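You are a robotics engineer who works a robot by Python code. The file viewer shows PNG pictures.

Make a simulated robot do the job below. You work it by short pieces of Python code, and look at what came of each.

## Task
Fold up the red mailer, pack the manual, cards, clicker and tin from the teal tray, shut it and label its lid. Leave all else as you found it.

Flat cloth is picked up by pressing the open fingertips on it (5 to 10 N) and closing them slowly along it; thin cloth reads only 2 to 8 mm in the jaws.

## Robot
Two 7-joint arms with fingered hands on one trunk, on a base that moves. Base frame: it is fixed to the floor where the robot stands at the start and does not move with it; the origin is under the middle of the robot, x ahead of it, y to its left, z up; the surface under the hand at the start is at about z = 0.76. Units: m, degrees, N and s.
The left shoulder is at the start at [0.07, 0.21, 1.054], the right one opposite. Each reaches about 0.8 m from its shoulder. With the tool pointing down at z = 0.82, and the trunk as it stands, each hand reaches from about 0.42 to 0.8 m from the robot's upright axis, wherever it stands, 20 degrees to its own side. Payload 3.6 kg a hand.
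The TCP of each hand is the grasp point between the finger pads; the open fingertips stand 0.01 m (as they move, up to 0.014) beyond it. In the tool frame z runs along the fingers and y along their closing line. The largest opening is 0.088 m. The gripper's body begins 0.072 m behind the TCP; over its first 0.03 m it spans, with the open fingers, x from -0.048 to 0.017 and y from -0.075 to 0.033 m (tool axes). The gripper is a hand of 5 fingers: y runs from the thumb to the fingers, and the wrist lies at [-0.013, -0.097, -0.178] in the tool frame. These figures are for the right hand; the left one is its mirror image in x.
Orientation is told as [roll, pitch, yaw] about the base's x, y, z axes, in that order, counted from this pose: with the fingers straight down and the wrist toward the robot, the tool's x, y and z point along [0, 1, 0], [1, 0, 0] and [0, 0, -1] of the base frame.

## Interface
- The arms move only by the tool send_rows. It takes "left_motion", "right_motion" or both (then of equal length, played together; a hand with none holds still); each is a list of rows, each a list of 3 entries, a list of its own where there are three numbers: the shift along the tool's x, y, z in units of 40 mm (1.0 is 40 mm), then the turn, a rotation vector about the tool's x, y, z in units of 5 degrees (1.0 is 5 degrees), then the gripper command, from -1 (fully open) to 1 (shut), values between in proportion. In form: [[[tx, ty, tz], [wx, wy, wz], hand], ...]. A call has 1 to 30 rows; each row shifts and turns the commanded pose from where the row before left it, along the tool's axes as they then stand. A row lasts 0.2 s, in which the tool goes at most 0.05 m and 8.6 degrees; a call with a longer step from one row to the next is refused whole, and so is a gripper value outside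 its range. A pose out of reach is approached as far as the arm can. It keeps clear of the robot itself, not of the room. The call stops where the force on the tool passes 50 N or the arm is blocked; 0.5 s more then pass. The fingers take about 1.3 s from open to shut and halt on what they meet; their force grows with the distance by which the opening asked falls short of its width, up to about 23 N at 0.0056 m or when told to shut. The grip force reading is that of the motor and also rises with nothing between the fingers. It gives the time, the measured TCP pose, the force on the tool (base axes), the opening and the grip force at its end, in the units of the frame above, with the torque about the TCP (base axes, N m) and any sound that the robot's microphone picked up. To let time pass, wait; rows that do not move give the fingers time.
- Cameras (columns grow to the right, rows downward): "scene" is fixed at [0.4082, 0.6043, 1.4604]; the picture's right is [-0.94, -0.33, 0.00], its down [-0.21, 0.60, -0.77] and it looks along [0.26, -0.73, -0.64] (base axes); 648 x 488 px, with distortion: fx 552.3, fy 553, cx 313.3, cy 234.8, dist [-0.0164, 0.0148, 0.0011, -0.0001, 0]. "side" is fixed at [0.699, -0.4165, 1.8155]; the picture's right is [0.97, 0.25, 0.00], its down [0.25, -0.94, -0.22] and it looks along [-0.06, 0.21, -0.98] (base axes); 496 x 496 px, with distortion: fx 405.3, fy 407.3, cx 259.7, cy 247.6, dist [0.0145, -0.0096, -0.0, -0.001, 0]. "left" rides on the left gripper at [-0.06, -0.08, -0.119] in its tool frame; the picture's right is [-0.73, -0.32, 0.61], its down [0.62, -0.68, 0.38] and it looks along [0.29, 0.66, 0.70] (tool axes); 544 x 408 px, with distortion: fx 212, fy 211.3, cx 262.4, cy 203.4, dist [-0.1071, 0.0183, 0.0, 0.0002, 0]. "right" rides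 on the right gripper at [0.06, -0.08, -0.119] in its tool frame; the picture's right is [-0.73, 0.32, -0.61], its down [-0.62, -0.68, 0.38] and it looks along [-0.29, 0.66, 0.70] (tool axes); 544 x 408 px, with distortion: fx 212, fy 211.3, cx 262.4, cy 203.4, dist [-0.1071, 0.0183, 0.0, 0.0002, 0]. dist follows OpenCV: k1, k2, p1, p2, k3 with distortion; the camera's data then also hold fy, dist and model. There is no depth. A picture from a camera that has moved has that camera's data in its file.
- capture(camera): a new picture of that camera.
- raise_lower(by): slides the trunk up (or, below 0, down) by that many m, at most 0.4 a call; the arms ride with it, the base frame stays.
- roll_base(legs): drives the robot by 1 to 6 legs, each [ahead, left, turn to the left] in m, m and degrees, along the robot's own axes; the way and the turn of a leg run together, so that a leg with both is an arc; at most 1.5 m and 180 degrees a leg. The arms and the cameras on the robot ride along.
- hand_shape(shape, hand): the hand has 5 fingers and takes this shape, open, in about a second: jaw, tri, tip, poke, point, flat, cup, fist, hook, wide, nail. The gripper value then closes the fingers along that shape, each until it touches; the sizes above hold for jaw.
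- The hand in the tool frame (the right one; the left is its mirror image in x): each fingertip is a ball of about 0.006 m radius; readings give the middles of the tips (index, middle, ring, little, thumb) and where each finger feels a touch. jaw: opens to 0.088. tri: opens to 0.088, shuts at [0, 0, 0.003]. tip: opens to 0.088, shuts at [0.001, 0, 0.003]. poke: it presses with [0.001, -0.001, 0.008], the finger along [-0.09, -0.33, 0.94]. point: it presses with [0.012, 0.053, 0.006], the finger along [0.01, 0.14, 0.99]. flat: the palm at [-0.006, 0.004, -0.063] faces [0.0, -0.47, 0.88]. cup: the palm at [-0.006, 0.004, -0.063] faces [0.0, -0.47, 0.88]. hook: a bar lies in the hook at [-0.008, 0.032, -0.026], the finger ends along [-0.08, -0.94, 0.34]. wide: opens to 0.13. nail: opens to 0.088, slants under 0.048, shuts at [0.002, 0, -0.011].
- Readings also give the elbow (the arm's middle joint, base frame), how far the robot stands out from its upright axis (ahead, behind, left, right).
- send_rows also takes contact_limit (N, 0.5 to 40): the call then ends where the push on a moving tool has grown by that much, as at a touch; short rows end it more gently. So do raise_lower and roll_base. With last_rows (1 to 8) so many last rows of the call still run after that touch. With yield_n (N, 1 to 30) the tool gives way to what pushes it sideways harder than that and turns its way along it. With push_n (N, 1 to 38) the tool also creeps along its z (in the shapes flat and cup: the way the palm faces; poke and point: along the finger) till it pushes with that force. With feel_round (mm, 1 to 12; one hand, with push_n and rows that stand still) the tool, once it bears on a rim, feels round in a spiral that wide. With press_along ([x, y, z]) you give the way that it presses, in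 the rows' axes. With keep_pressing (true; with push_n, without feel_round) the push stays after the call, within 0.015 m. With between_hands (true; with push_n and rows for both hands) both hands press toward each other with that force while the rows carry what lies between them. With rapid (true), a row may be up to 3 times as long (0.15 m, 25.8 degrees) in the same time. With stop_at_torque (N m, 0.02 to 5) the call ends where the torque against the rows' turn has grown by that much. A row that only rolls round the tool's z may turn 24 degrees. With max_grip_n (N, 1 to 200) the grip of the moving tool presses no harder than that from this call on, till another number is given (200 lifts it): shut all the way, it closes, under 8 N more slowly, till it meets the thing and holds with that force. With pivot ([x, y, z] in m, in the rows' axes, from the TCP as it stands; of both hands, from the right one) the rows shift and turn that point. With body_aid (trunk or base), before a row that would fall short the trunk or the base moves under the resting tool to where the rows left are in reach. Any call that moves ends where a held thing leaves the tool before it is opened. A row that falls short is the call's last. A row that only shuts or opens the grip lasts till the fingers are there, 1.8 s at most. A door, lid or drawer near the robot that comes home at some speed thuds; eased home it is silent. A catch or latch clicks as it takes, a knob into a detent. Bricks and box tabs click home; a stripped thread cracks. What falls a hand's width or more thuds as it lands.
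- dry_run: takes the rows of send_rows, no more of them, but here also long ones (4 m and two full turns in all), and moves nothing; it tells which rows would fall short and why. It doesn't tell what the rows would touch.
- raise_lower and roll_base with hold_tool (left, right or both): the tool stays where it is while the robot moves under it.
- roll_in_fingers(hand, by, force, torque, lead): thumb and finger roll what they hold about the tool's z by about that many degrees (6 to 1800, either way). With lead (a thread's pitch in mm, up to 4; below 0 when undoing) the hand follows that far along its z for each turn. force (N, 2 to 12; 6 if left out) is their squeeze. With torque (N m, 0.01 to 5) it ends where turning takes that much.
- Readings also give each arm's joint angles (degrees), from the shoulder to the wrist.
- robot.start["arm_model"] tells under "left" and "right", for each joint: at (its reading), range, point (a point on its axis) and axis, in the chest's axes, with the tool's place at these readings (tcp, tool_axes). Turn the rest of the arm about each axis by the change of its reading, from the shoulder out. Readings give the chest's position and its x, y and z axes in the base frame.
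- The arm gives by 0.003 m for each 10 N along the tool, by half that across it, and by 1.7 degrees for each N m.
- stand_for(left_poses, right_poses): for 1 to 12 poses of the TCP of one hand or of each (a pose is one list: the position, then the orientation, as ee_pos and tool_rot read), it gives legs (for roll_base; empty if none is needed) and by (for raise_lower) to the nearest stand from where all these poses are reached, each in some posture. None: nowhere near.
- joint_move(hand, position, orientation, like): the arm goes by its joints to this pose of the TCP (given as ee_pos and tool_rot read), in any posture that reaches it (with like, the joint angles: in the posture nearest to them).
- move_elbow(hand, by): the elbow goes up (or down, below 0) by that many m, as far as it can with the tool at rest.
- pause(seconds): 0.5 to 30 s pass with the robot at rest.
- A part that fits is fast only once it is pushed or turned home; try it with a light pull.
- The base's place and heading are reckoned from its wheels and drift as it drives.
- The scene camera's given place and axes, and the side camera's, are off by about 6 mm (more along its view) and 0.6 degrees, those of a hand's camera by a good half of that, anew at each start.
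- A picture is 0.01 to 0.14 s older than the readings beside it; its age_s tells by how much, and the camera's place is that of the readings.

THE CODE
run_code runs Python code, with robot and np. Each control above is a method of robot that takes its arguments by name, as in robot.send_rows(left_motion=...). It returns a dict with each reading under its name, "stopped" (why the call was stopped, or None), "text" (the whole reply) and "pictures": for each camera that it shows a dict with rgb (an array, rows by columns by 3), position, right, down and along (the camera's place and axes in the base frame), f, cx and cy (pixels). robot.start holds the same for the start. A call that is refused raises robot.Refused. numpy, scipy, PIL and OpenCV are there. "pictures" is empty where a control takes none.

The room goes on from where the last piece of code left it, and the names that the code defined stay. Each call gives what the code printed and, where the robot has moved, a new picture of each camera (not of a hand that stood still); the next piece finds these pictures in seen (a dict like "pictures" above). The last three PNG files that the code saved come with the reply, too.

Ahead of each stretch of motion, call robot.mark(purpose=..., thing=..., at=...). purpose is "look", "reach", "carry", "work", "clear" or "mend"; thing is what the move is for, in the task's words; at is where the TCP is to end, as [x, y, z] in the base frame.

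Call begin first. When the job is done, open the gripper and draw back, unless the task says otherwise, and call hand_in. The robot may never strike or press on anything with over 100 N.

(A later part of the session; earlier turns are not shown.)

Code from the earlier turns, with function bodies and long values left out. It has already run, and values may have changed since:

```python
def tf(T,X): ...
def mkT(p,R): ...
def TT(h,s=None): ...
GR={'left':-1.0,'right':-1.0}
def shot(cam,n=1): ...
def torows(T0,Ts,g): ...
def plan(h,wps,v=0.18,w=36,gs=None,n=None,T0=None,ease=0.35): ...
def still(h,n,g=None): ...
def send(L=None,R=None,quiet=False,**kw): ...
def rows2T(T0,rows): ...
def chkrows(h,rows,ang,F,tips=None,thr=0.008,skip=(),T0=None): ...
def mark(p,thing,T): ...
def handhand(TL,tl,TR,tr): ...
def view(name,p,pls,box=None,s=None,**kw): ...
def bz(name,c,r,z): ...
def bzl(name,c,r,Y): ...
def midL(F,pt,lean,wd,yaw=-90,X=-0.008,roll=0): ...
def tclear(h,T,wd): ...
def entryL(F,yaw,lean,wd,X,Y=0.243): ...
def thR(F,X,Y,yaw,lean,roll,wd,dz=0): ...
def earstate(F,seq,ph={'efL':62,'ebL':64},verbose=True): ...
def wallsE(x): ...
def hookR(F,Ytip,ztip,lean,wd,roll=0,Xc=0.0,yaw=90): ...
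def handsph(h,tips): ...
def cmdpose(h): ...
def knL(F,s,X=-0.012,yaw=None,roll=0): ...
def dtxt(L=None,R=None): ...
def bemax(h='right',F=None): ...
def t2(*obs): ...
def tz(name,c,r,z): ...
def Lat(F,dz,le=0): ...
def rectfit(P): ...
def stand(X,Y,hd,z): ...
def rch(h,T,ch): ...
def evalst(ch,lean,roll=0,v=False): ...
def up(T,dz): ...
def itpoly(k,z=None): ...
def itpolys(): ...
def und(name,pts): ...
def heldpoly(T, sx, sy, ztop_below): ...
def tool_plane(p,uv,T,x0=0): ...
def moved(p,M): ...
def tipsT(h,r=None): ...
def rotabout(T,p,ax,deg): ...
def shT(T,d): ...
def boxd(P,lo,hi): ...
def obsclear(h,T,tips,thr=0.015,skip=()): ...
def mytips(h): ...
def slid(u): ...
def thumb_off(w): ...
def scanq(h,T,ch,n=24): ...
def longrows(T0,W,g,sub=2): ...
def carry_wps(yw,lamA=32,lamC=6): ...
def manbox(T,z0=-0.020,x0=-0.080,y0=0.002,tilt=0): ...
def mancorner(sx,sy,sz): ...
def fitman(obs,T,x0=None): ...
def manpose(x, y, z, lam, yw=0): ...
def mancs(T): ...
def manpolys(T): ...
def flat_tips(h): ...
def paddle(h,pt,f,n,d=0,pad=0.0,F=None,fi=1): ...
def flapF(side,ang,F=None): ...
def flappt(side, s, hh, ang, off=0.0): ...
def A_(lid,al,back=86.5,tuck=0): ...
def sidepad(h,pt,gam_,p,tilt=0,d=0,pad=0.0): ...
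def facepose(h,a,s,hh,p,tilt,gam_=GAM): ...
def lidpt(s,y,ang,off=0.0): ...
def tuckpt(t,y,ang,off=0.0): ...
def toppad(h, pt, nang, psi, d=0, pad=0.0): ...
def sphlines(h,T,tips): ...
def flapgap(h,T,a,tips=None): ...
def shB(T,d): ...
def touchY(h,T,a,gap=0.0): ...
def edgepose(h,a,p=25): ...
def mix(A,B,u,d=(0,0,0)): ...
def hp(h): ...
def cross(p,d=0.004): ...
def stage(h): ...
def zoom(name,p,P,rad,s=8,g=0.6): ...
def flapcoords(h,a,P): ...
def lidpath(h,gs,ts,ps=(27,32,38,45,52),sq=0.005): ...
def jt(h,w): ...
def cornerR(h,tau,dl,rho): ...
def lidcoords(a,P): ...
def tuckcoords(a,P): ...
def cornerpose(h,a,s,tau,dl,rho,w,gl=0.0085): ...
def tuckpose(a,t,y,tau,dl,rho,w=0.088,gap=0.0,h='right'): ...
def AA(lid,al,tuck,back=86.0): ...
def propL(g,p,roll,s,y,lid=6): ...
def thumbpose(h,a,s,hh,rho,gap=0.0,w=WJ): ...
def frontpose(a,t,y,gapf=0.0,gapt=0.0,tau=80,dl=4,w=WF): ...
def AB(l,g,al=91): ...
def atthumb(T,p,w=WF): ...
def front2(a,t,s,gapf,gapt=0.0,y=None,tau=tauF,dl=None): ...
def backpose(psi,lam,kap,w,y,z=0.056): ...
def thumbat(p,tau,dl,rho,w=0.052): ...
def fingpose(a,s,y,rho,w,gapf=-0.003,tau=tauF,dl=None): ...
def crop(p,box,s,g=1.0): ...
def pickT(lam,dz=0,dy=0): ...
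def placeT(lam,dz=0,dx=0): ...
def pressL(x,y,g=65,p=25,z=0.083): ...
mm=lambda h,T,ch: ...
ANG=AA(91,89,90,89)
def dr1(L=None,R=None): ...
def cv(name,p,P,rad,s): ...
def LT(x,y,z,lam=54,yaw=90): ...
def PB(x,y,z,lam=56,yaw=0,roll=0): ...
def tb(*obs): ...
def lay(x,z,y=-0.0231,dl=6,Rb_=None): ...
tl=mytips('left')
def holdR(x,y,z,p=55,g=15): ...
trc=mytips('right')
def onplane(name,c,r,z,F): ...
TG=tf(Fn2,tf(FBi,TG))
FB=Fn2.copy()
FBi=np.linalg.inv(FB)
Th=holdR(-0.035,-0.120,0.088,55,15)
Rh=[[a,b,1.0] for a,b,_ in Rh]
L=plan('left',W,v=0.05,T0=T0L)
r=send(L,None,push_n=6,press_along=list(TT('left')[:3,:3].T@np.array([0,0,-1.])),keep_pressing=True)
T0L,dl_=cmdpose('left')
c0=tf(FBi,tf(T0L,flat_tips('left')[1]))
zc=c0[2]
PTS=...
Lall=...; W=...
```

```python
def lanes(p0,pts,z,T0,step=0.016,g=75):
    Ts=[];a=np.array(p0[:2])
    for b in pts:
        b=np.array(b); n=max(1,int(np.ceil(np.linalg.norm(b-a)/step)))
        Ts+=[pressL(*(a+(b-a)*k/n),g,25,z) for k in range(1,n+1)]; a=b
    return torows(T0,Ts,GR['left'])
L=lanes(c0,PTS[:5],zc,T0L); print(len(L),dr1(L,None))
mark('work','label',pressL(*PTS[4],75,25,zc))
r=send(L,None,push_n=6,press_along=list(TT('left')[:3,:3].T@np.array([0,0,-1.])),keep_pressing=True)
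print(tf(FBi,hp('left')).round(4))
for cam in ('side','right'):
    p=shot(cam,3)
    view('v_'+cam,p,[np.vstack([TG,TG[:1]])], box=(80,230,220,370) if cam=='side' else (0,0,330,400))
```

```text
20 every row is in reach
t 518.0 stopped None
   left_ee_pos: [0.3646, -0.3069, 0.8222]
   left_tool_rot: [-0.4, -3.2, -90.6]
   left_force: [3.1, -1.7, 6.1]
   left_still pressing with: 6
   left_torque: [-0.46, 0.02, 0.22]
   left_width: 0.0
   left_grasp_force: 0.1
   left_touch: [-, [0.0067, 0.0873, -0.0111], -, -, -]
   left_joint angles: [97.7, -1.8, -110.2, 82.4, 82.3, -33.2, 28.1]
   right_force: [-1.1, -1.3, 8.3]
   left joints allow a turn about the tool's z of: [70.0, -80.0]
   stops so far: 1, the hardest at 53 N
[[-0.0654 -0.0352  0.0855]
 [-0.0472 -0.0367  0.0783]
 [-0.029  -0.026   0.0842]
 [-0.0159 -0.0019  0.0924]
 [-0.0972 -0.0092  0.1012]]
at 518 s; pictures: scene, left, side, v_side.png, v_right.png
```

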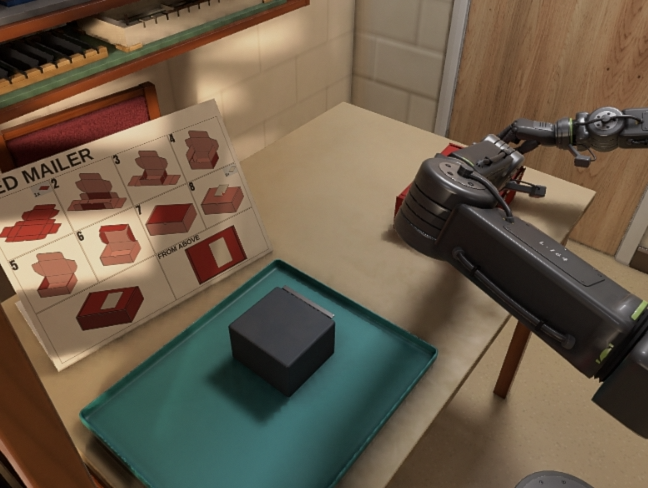

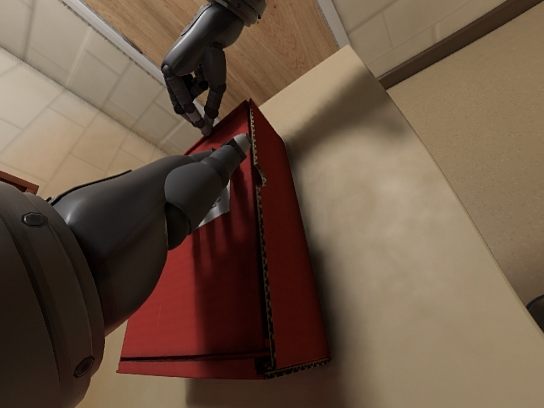

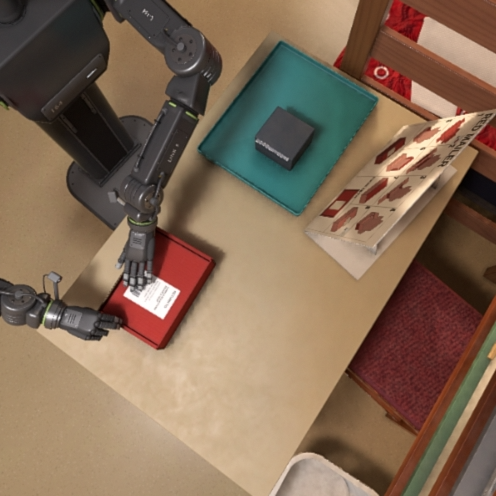

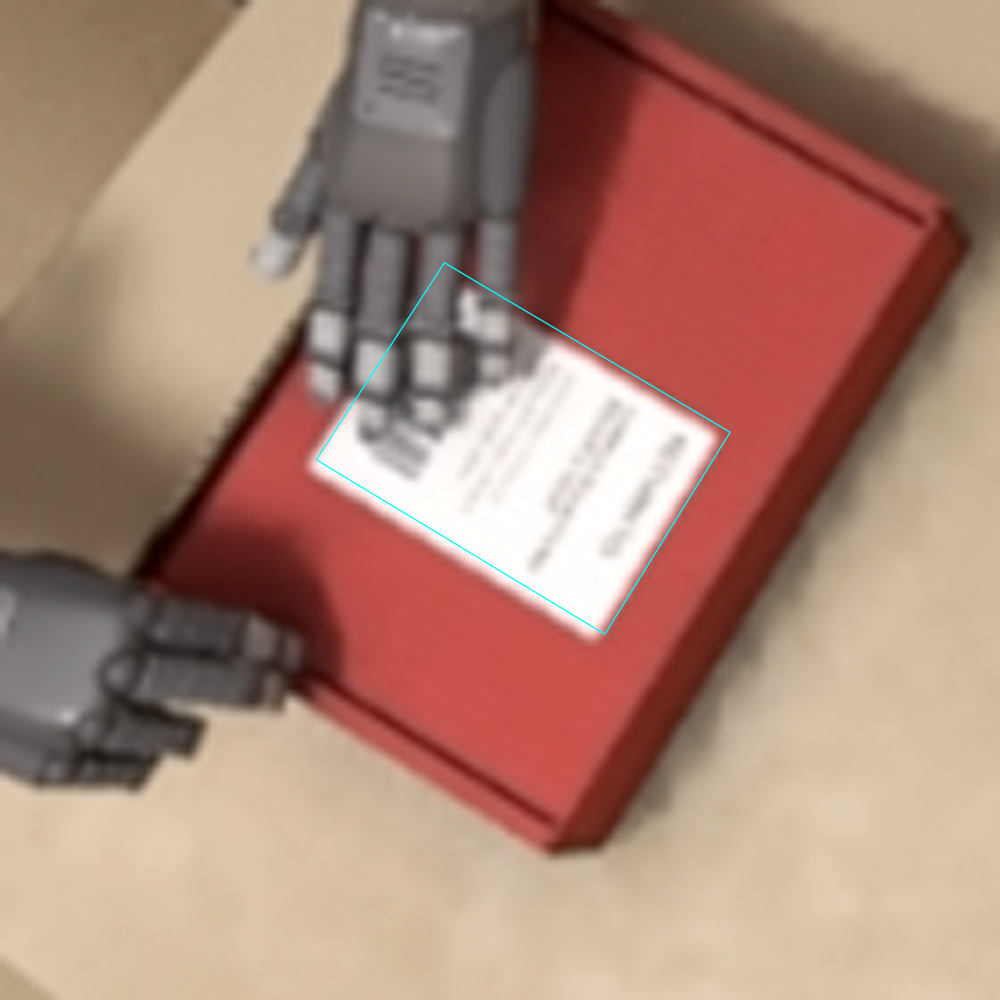

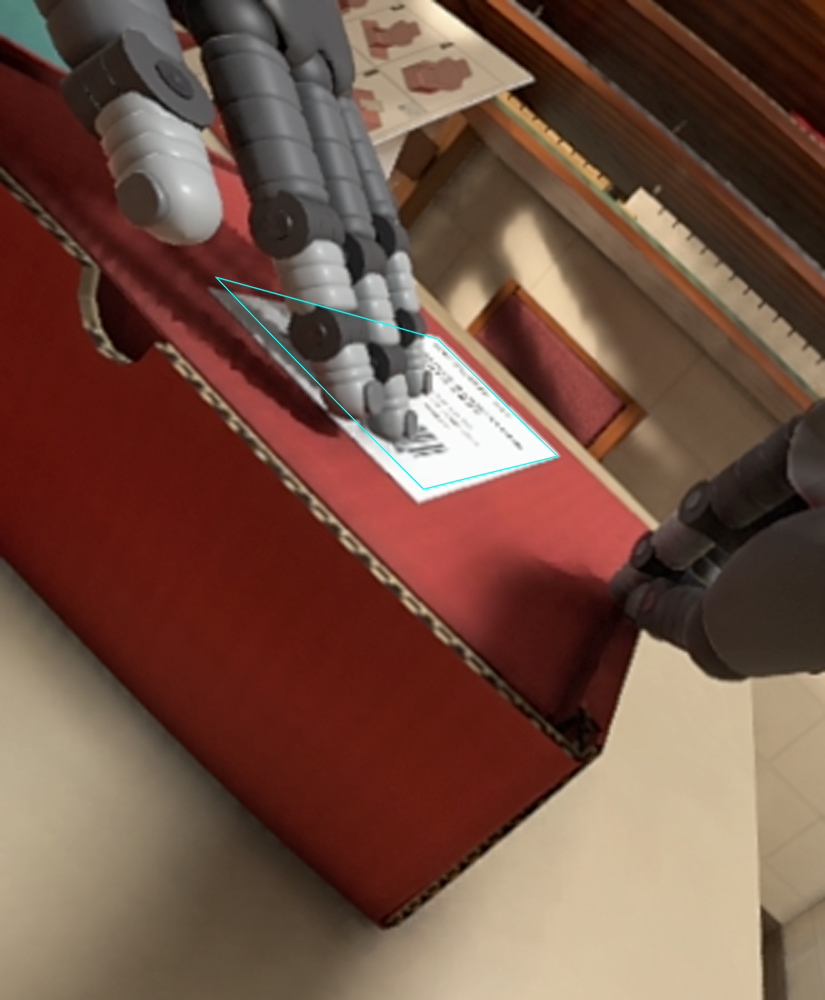

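```python
T0L,dl_=cmdpose('left'); c0=tf(FBi,tf(T0L,flat_tips('left')[1])); zc=c0[2]; print(c0)
P2=[(-0.052,-0.007),(0.055,-0.007),(0.053,0.009),(-0.053,0.009)]
L=lanes(c0,P2,zc,T0L); print(len(L),dr1(L,None))
mark('work','label',pressL(*P2[-1],75,25,zc))
r=send(L,None,push_n=6,press_along=list(TT('left')[:3,:3].T@np.array([0,0,-1.])),keep_pressing=True)
print(tf(FBi,hp('left')).round(4))
for cam in ('side','right'):
    p=shot(cam,3)
    view('v_'+cam,p,[], box=(80,230,220,370) if cam=='side' else (0,0,330,400))
```

```text
[-0.046  -0.0379  0.0742]
18 every row is in reach
t 522.2 stopped None
   left_ee_pos: [0.3726, -0.2594, 0.821]
   left_tool_rot: [0.3, -3.2, -90.6]
   left_force: [2.5, -0.5, 4.4]
   left_still pressing with: 6
   left_torque: [-0.47, 0.02, 0.23]
   left_width: 0.0
   left_grasp_force: 0.1
   left_touch: [-, [0.0069, 0.0877, -0.012], -, -, -]
   left_joint angles: [95.8, 7.7, -107.3, 94.1, 72.9, -36.7, 33.0]
   right_force: [-1.2, -2.0, 7.9]
   left joints allow a turn about the tool's z of: [80.0, -90.0]
   stops so far: 1, the hardest at 53 N
[[-0.0709  0.0126  0.0842]
 [-0.052   0.0091  0.0791]
 [-0.0344  0.0218  0.0833]
 [-0.0215  0.0459  0.0918]
 [-0.1028  0.0386  0.0996]]
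at 522 s; pictures: scene, left, side, v_side.png, v_right.png
```

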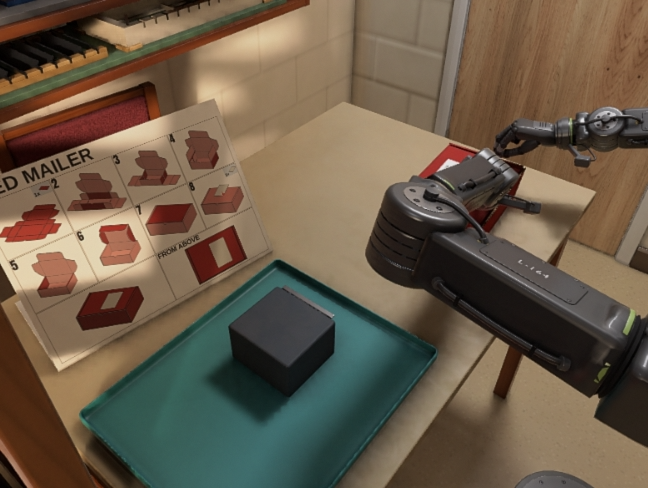

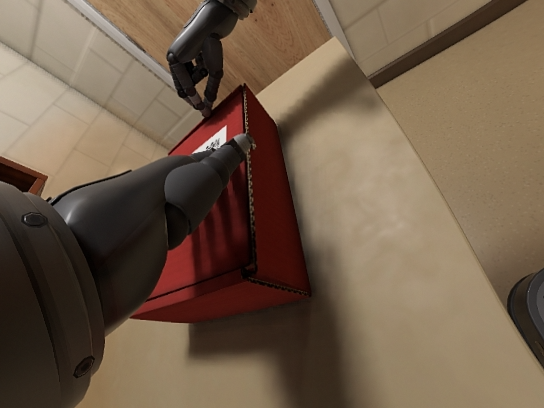

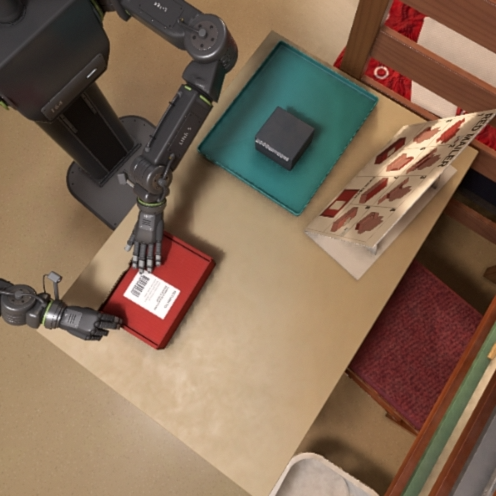

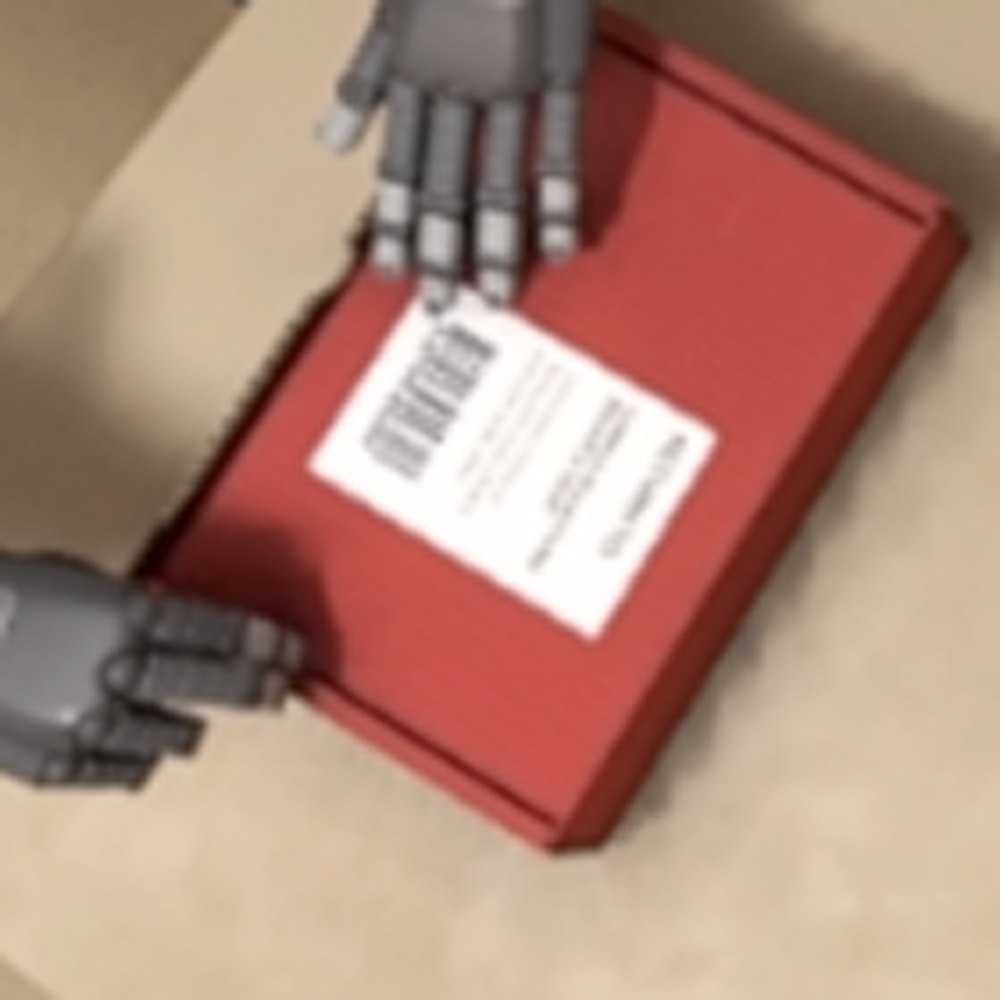

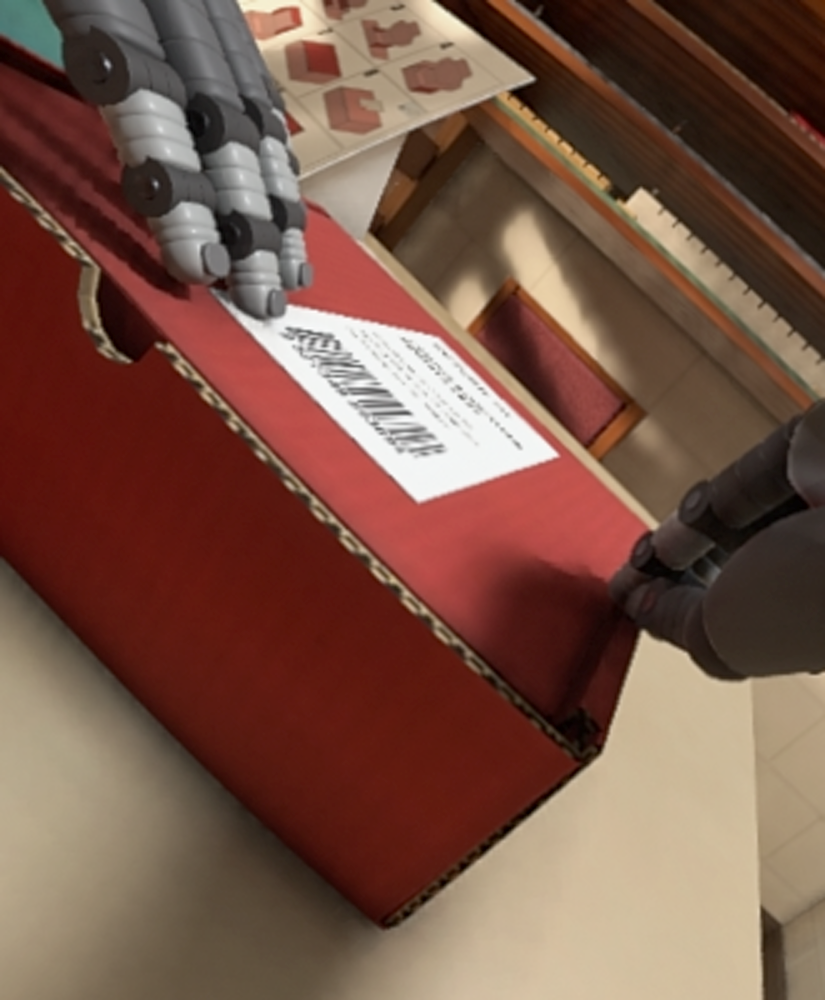

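```python
T0L,_=cmdpose('left'); T0R,_=cmdpose('right')
def shf(T,d): return mkT(T[:3,3]+FB[:3,:3]@np.array(d),T[:3,:3])
WL=[shf(T0L,[0,0.003,0.03]),shf(T0L,[-0.005,0.04,0.085]),shf(T0L,[-0.01,0.11,0.12])]
WR=[shf(T0R,[0,0,0.035]),shf(T0R,[-0.012,-0.02,0.085]),shf(T0R,[-0.04,-0.055,0.125])]
n=9
L=plan('left',WL,n=n,T0=T0L); R=plan('right',WR,n=n,T0=T0R)
gs=[1,1,0.8,0.4,0,-0.4,-0.8,-1,-1]
R=[[a,b,g] for (a,b,_),g in zip(R,gs)]
print(robot.dry_run(left_motion=L,right_motion=R)['text'])
print([round(np.linalg.norm(x[0]),2) for x in L],[round(np.linalg.norm(x[0]),2) for x in R])
chkrows('right',R,ANG,FB,thr=0.008,T0=T0R); chkrows('left',L,ANG,FB,tips=tl,thr=0.008,T0=T0L)
```

```text
every row is in reach
left fingertips at the last pose, as now bent (base frame): [[0.381, -0.233, 0.963], [0.398, -0.242, 0.959], [0.418, -0.235, 0.963], [0.437, -0.216, 0.972], [0.357, -0.199, 0.98]]
right fingertips at the last pose, as now bent (base frame): [[0.317, -0.514, 0.969], [0.314, -0.528, 0.969], [0.276, -0.541, 1.013], [0.273, -0.551, 1.016], [0.313, -0.52, 0.971]]
[np.float64(0.14), np.float64(0.42), np.float64(0.62), np.float64(0.7), np.float64(0.65), np.float64(0.63), np.float64(0.66), np.float64(0.45), np.float64(0.15)] [np.float64(0.12), np.float64(0.34), np.float64(0.53), np.float64(0.6), np.float64(0.61), np.float64(0.57), np.float64(0.55), np.float64(0.35), np.float64(0.12)]
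  chk right 0 {'lid': ('thumb', 2), 'efR': ('thumb', 0), 'dustR': ('thumb', 2), 'outR': ('thumb', -4), 'topR': ('thumb', -6), 'inR': ('thumb', -4)}
  chk right 1 {'topR': ('thumb', 8)}
  chk left 0 {'front': ('index', 8), 'lid': ('middle', -2), 'tuck': ('index', 1)}
at 522 s; pictures: scene, side
```

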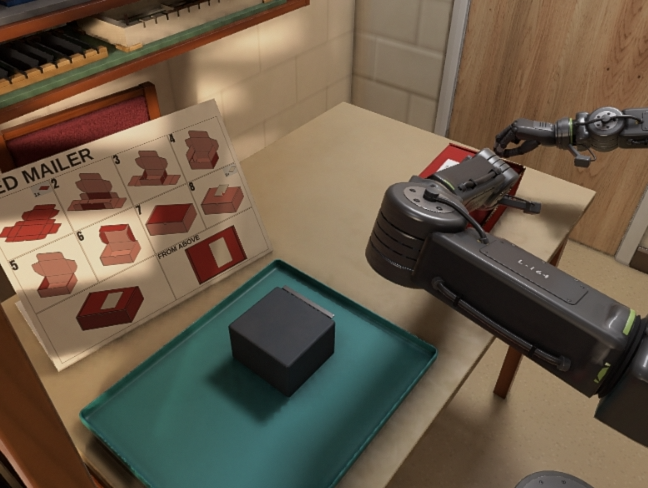

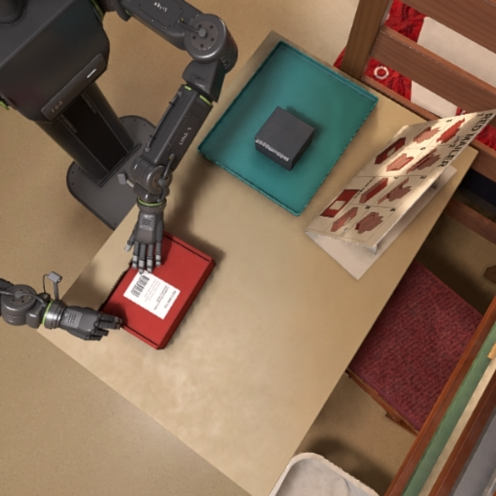

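```python
gs=[1,1,1,0.6,0.1,-0.4,-0.9,-1,-1]
R=[[a,b,g] for (a,b,_),g in zip(R,gs)]
mark('clear','red mailer',WL[-1])
r=send(L,R)
PF={c:shot(c,4) for c in ('side','right','left','scene')}
view('v_side',PF['side'],[], box=(80,215,230,365)); view('v_right',PF['right'],[],box=(0,0,544,408)); view('v_left',PF['left'],[],box=(0,0,544,408))
```

```text
t 524.5 stopped None
   left_ee_pos: [0.3932, -0.1534, 0.9397]
   left_tool_rot: [0.2, -2.2, -91.0]
   left_force: [0.2, 0.0, 0.7]
   left_torque: [0.01, -0.01, 0.01]
   left_width: 0.0
   left_grasp_force: 0.1
   left_joint angles: [108.9, 29.3, -99.5, 113.9, 90.1, -46.4, 23.5]
   right_ee_pos: [0.31, -0.5212, 0.97]
   right_tool_rot: [-0.6, -34.9, -0.5]
   right_force: [-0.1, 1.1, 0.2]
   right_torque: [-0.02, 0.01, -0.01]
   right_width: 0.0812
   right_grasp_force: 0.1
   right_joint angles: [65.2, 96.0, -65.8, 104.4, -46.5, 22.8, 135.4]
   left joints allow a turn about the tool's z of: [90.0, -120.0]
   right joints allow a turn about the tool's z of: [0.0, -70.0]
   stops so far: 1, the hardest at 53 N
at 528 s; pictures: scene, right, left, side, v_side.png, v_right.png, v_left.png
```

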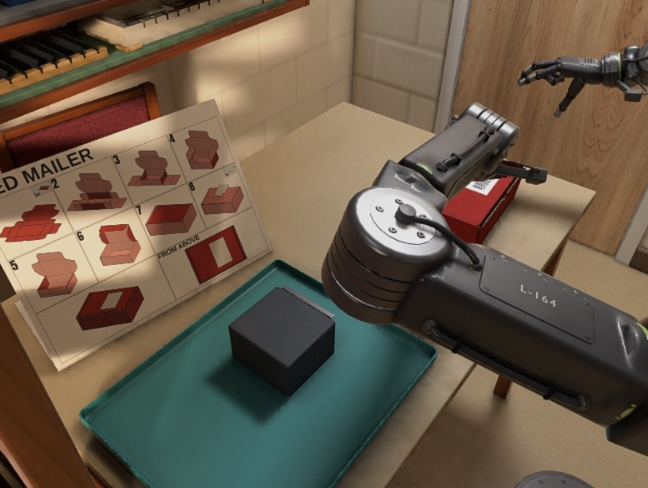

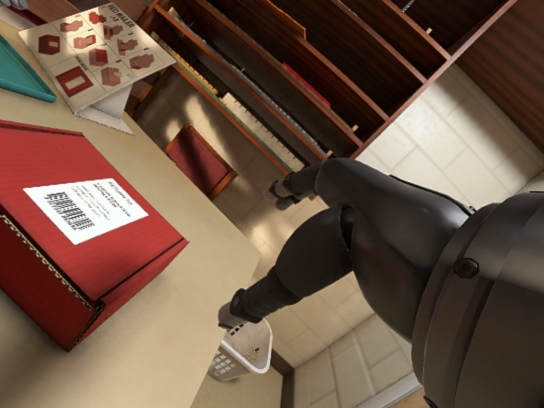

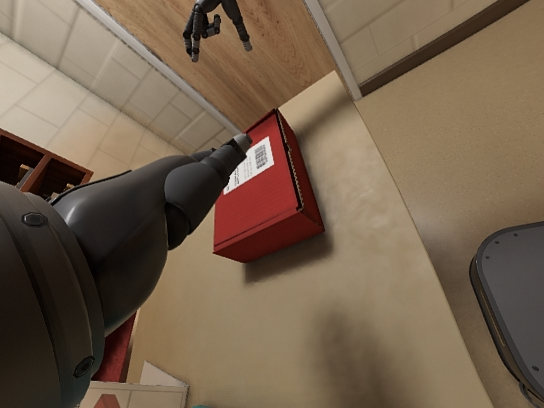

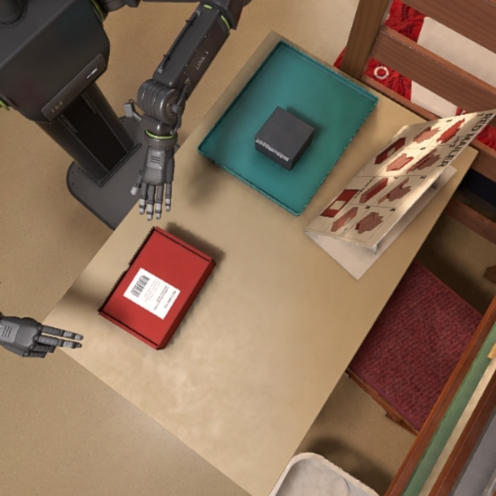

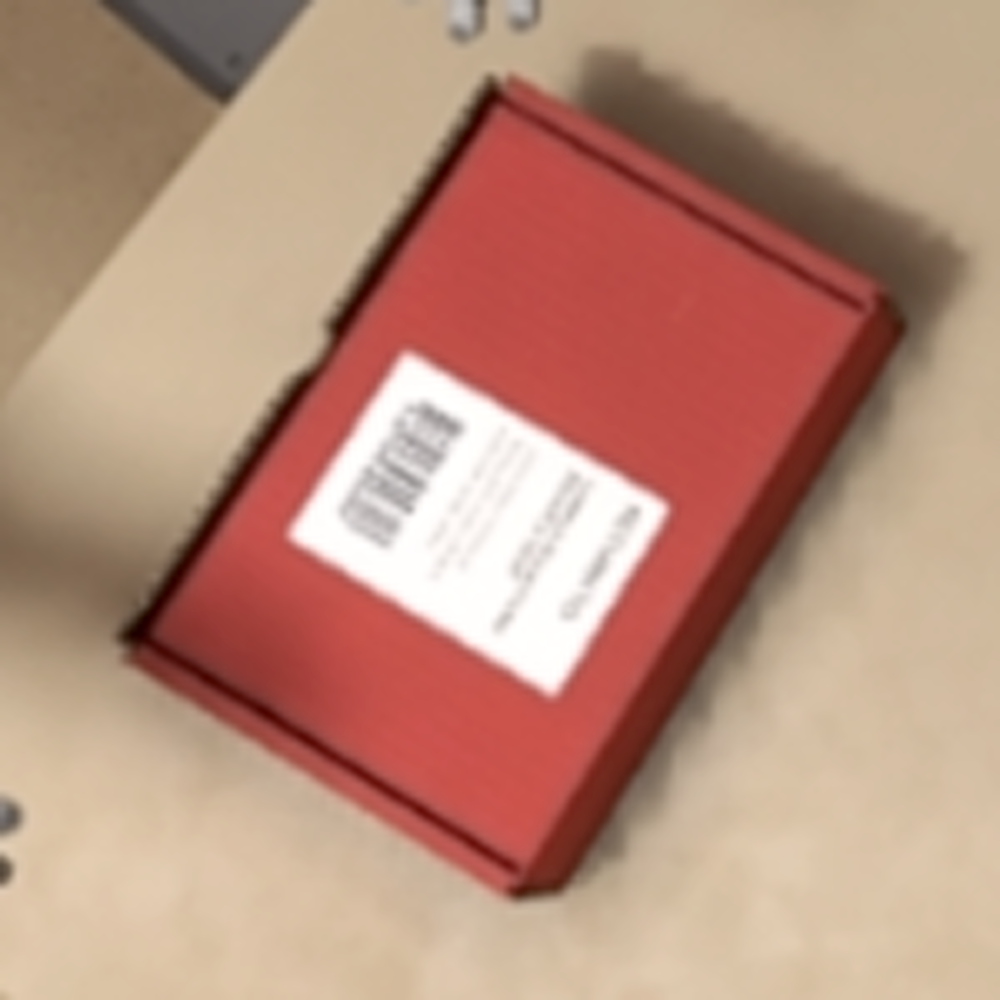

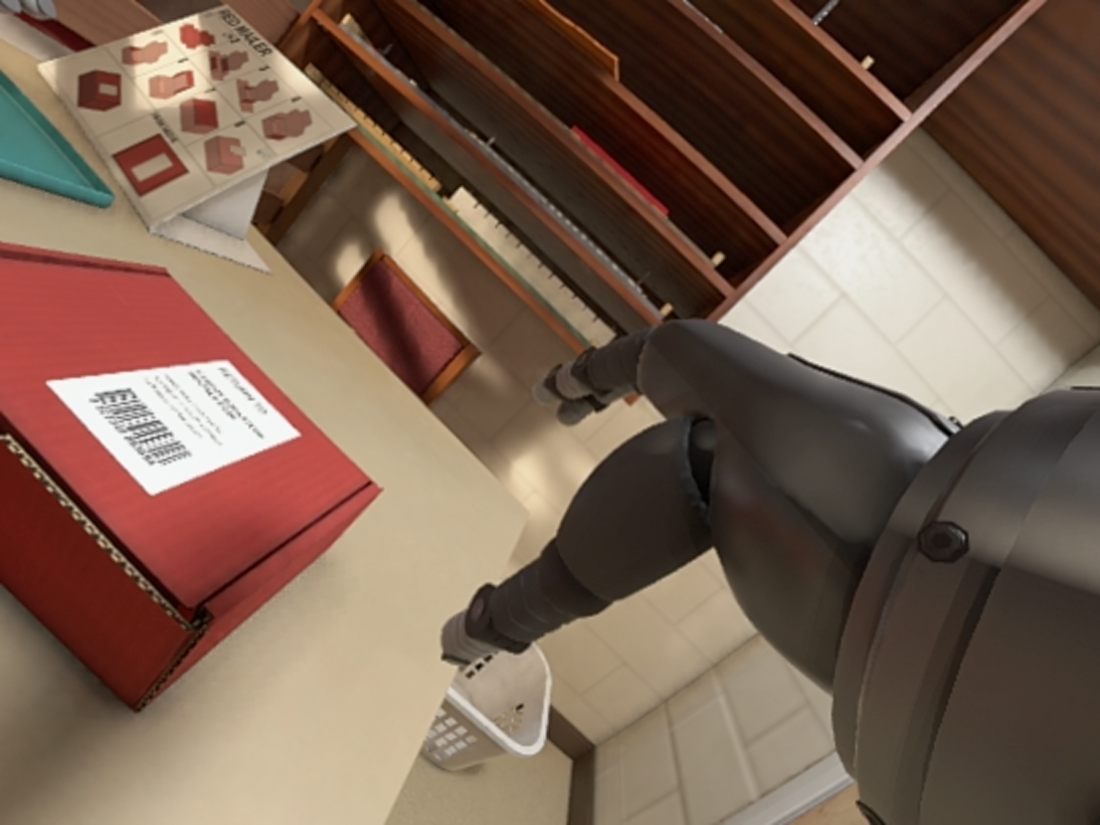

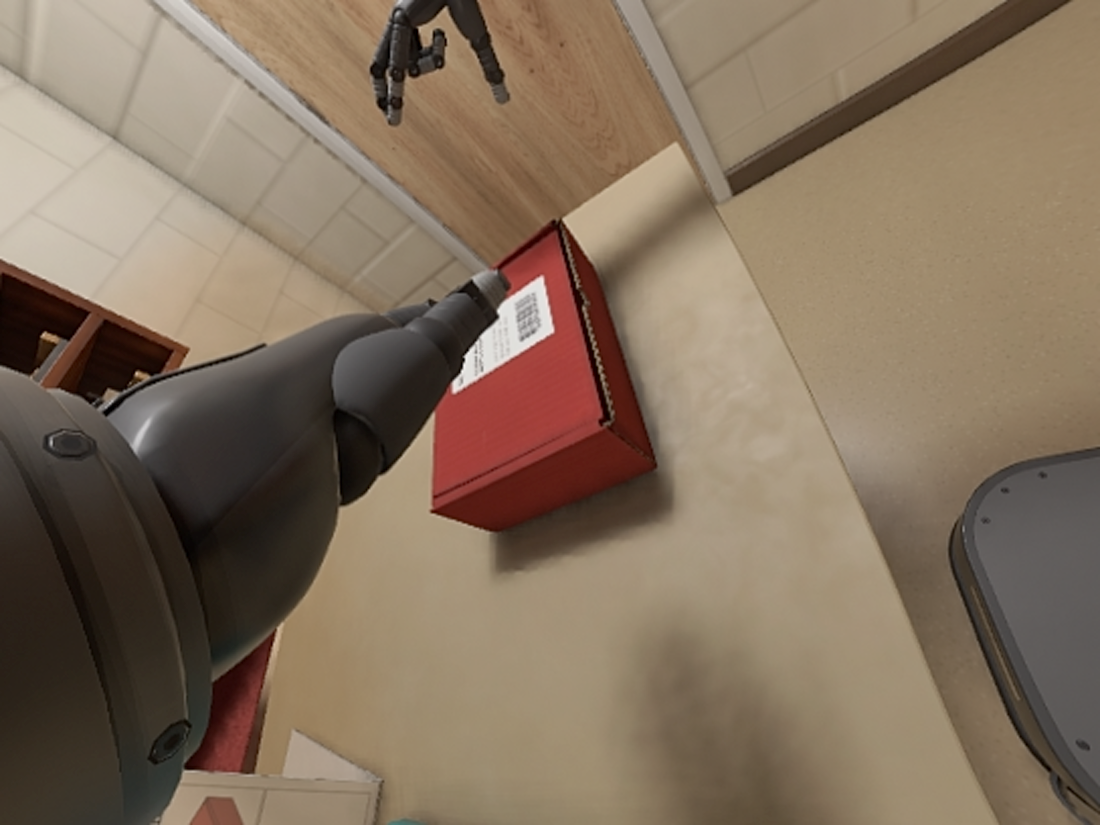

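```python
for nm,cs in (('front-left',[('v_side',405,349),('v_right',47,381),('v_left',554,333)]),('front-right',[('v_side',287,535),('v_right',152,494),('v_left',543,276)]),('back-left',[('v_side',672,506),('v_right',228,360),('v_left',453,393)]),('back-right',[('v_side',554,698),('v_right',301,434)])):
    print(nm,tb(*cs))
from PIL import Image
s0=robot.start['pictures']
a=np.hstack([s0['side']['rgb'],PF['side']['rgb']]).astype(np.uint8); Image.fromarray(a).resize((1488,744)).save('cmp_side.png')
b=np.hstack([s0['scene']['rgb'],PF['scene']['rgb']]).astype(np.uint8); Image.fromarray(b).save('cmp_scene.png')
c=PF['scene']['rgb'][190:370,40:290].astype(np.uint8); Image.fromarray(c).resize((1250,900),Image.BICUBIC).save('card.png')
```

```text
front-left (array([-0.0578,  0.0175,  0.0746]), [[0.9, -0.2], [0.7, 0.2], [0.6, -1.3]])
front-right (array([-0.0573, -0.0595,  0.0736]), [[1.0, -0.5], [0.7, 0.8], [0.3, -1.2]])
back-left (array([0.0562, 0.0172, 0.0784]), [[0.1, -0.4], [0.2, 0.6], [-0.2, -0.1]])
back-right (array([ 0.0565, -0.06  ,  0.079 ]), [[0.2, -0.7], [1.0, 0.7]])
at 528 s; pictures: cmp_side.png, cmp_scene.png, card.png
```

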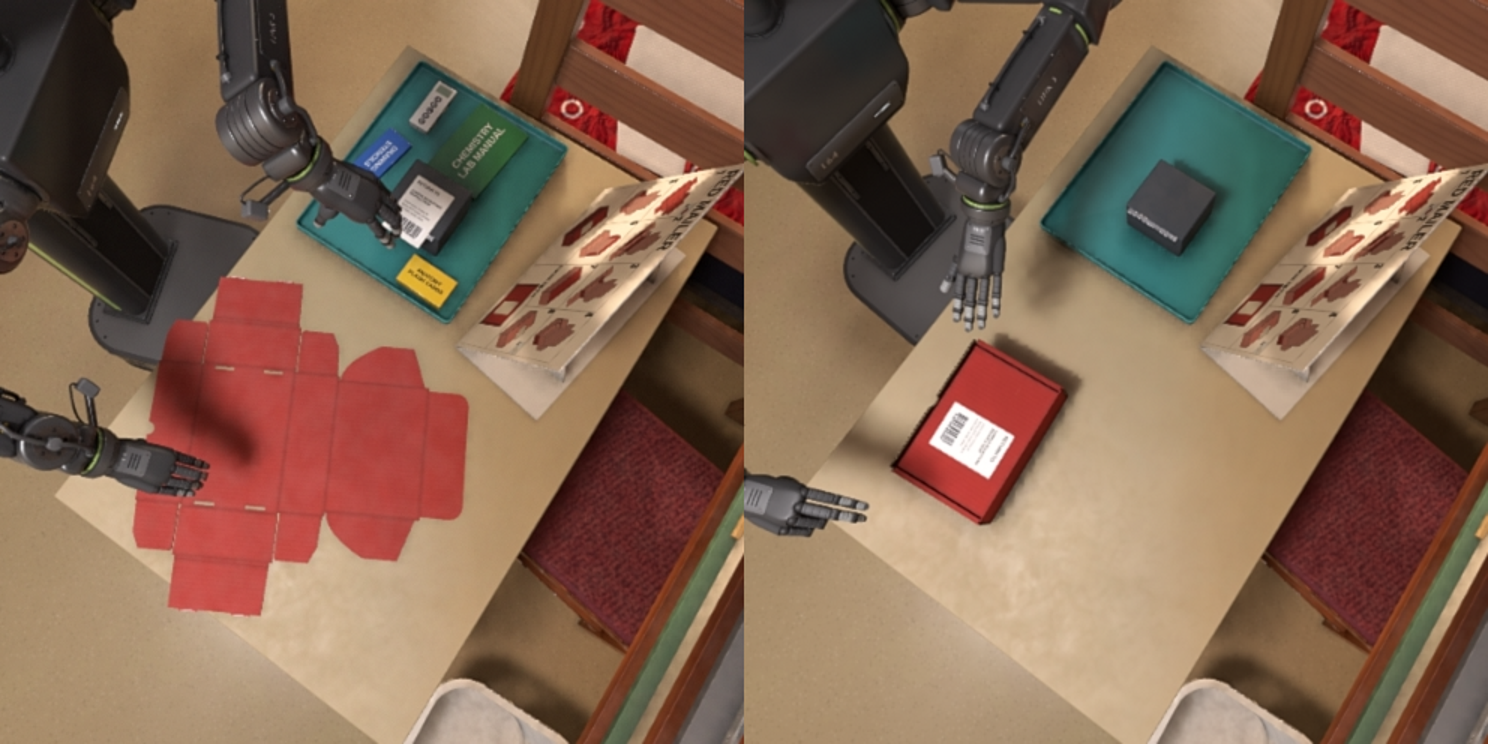

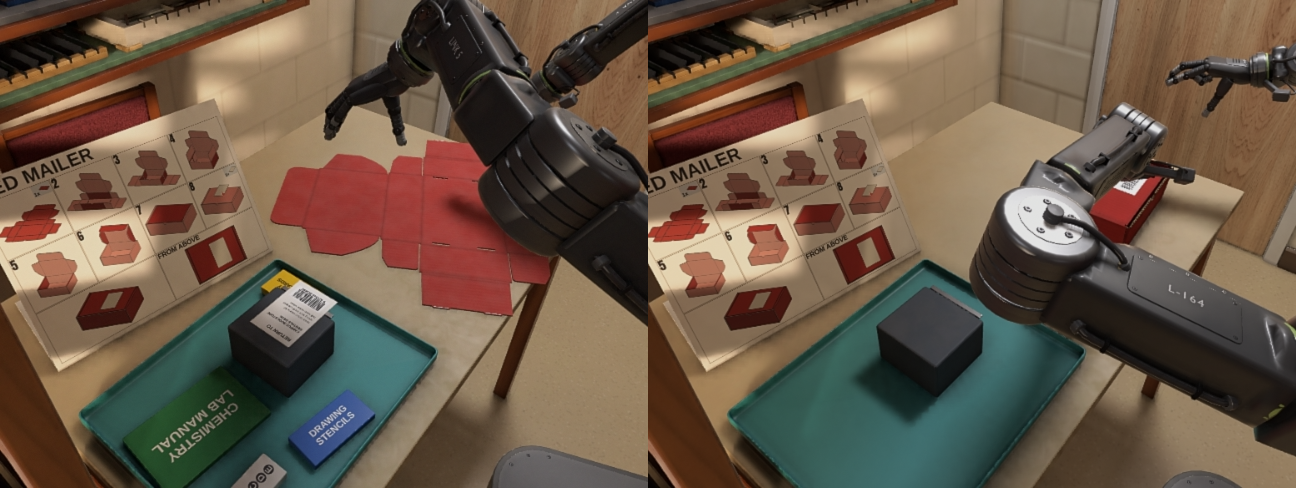

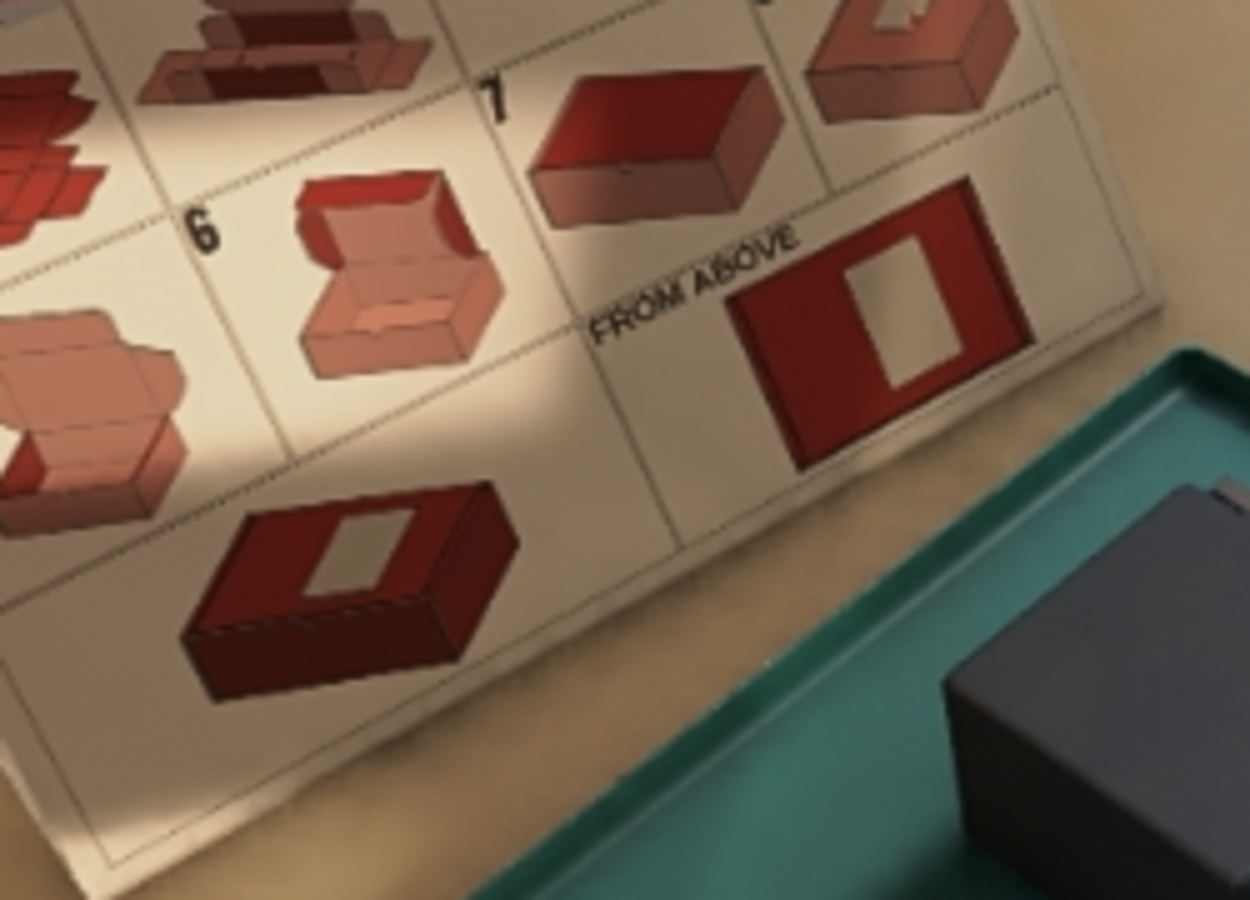

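Request:
hand_in()

```text
Handed in.
```

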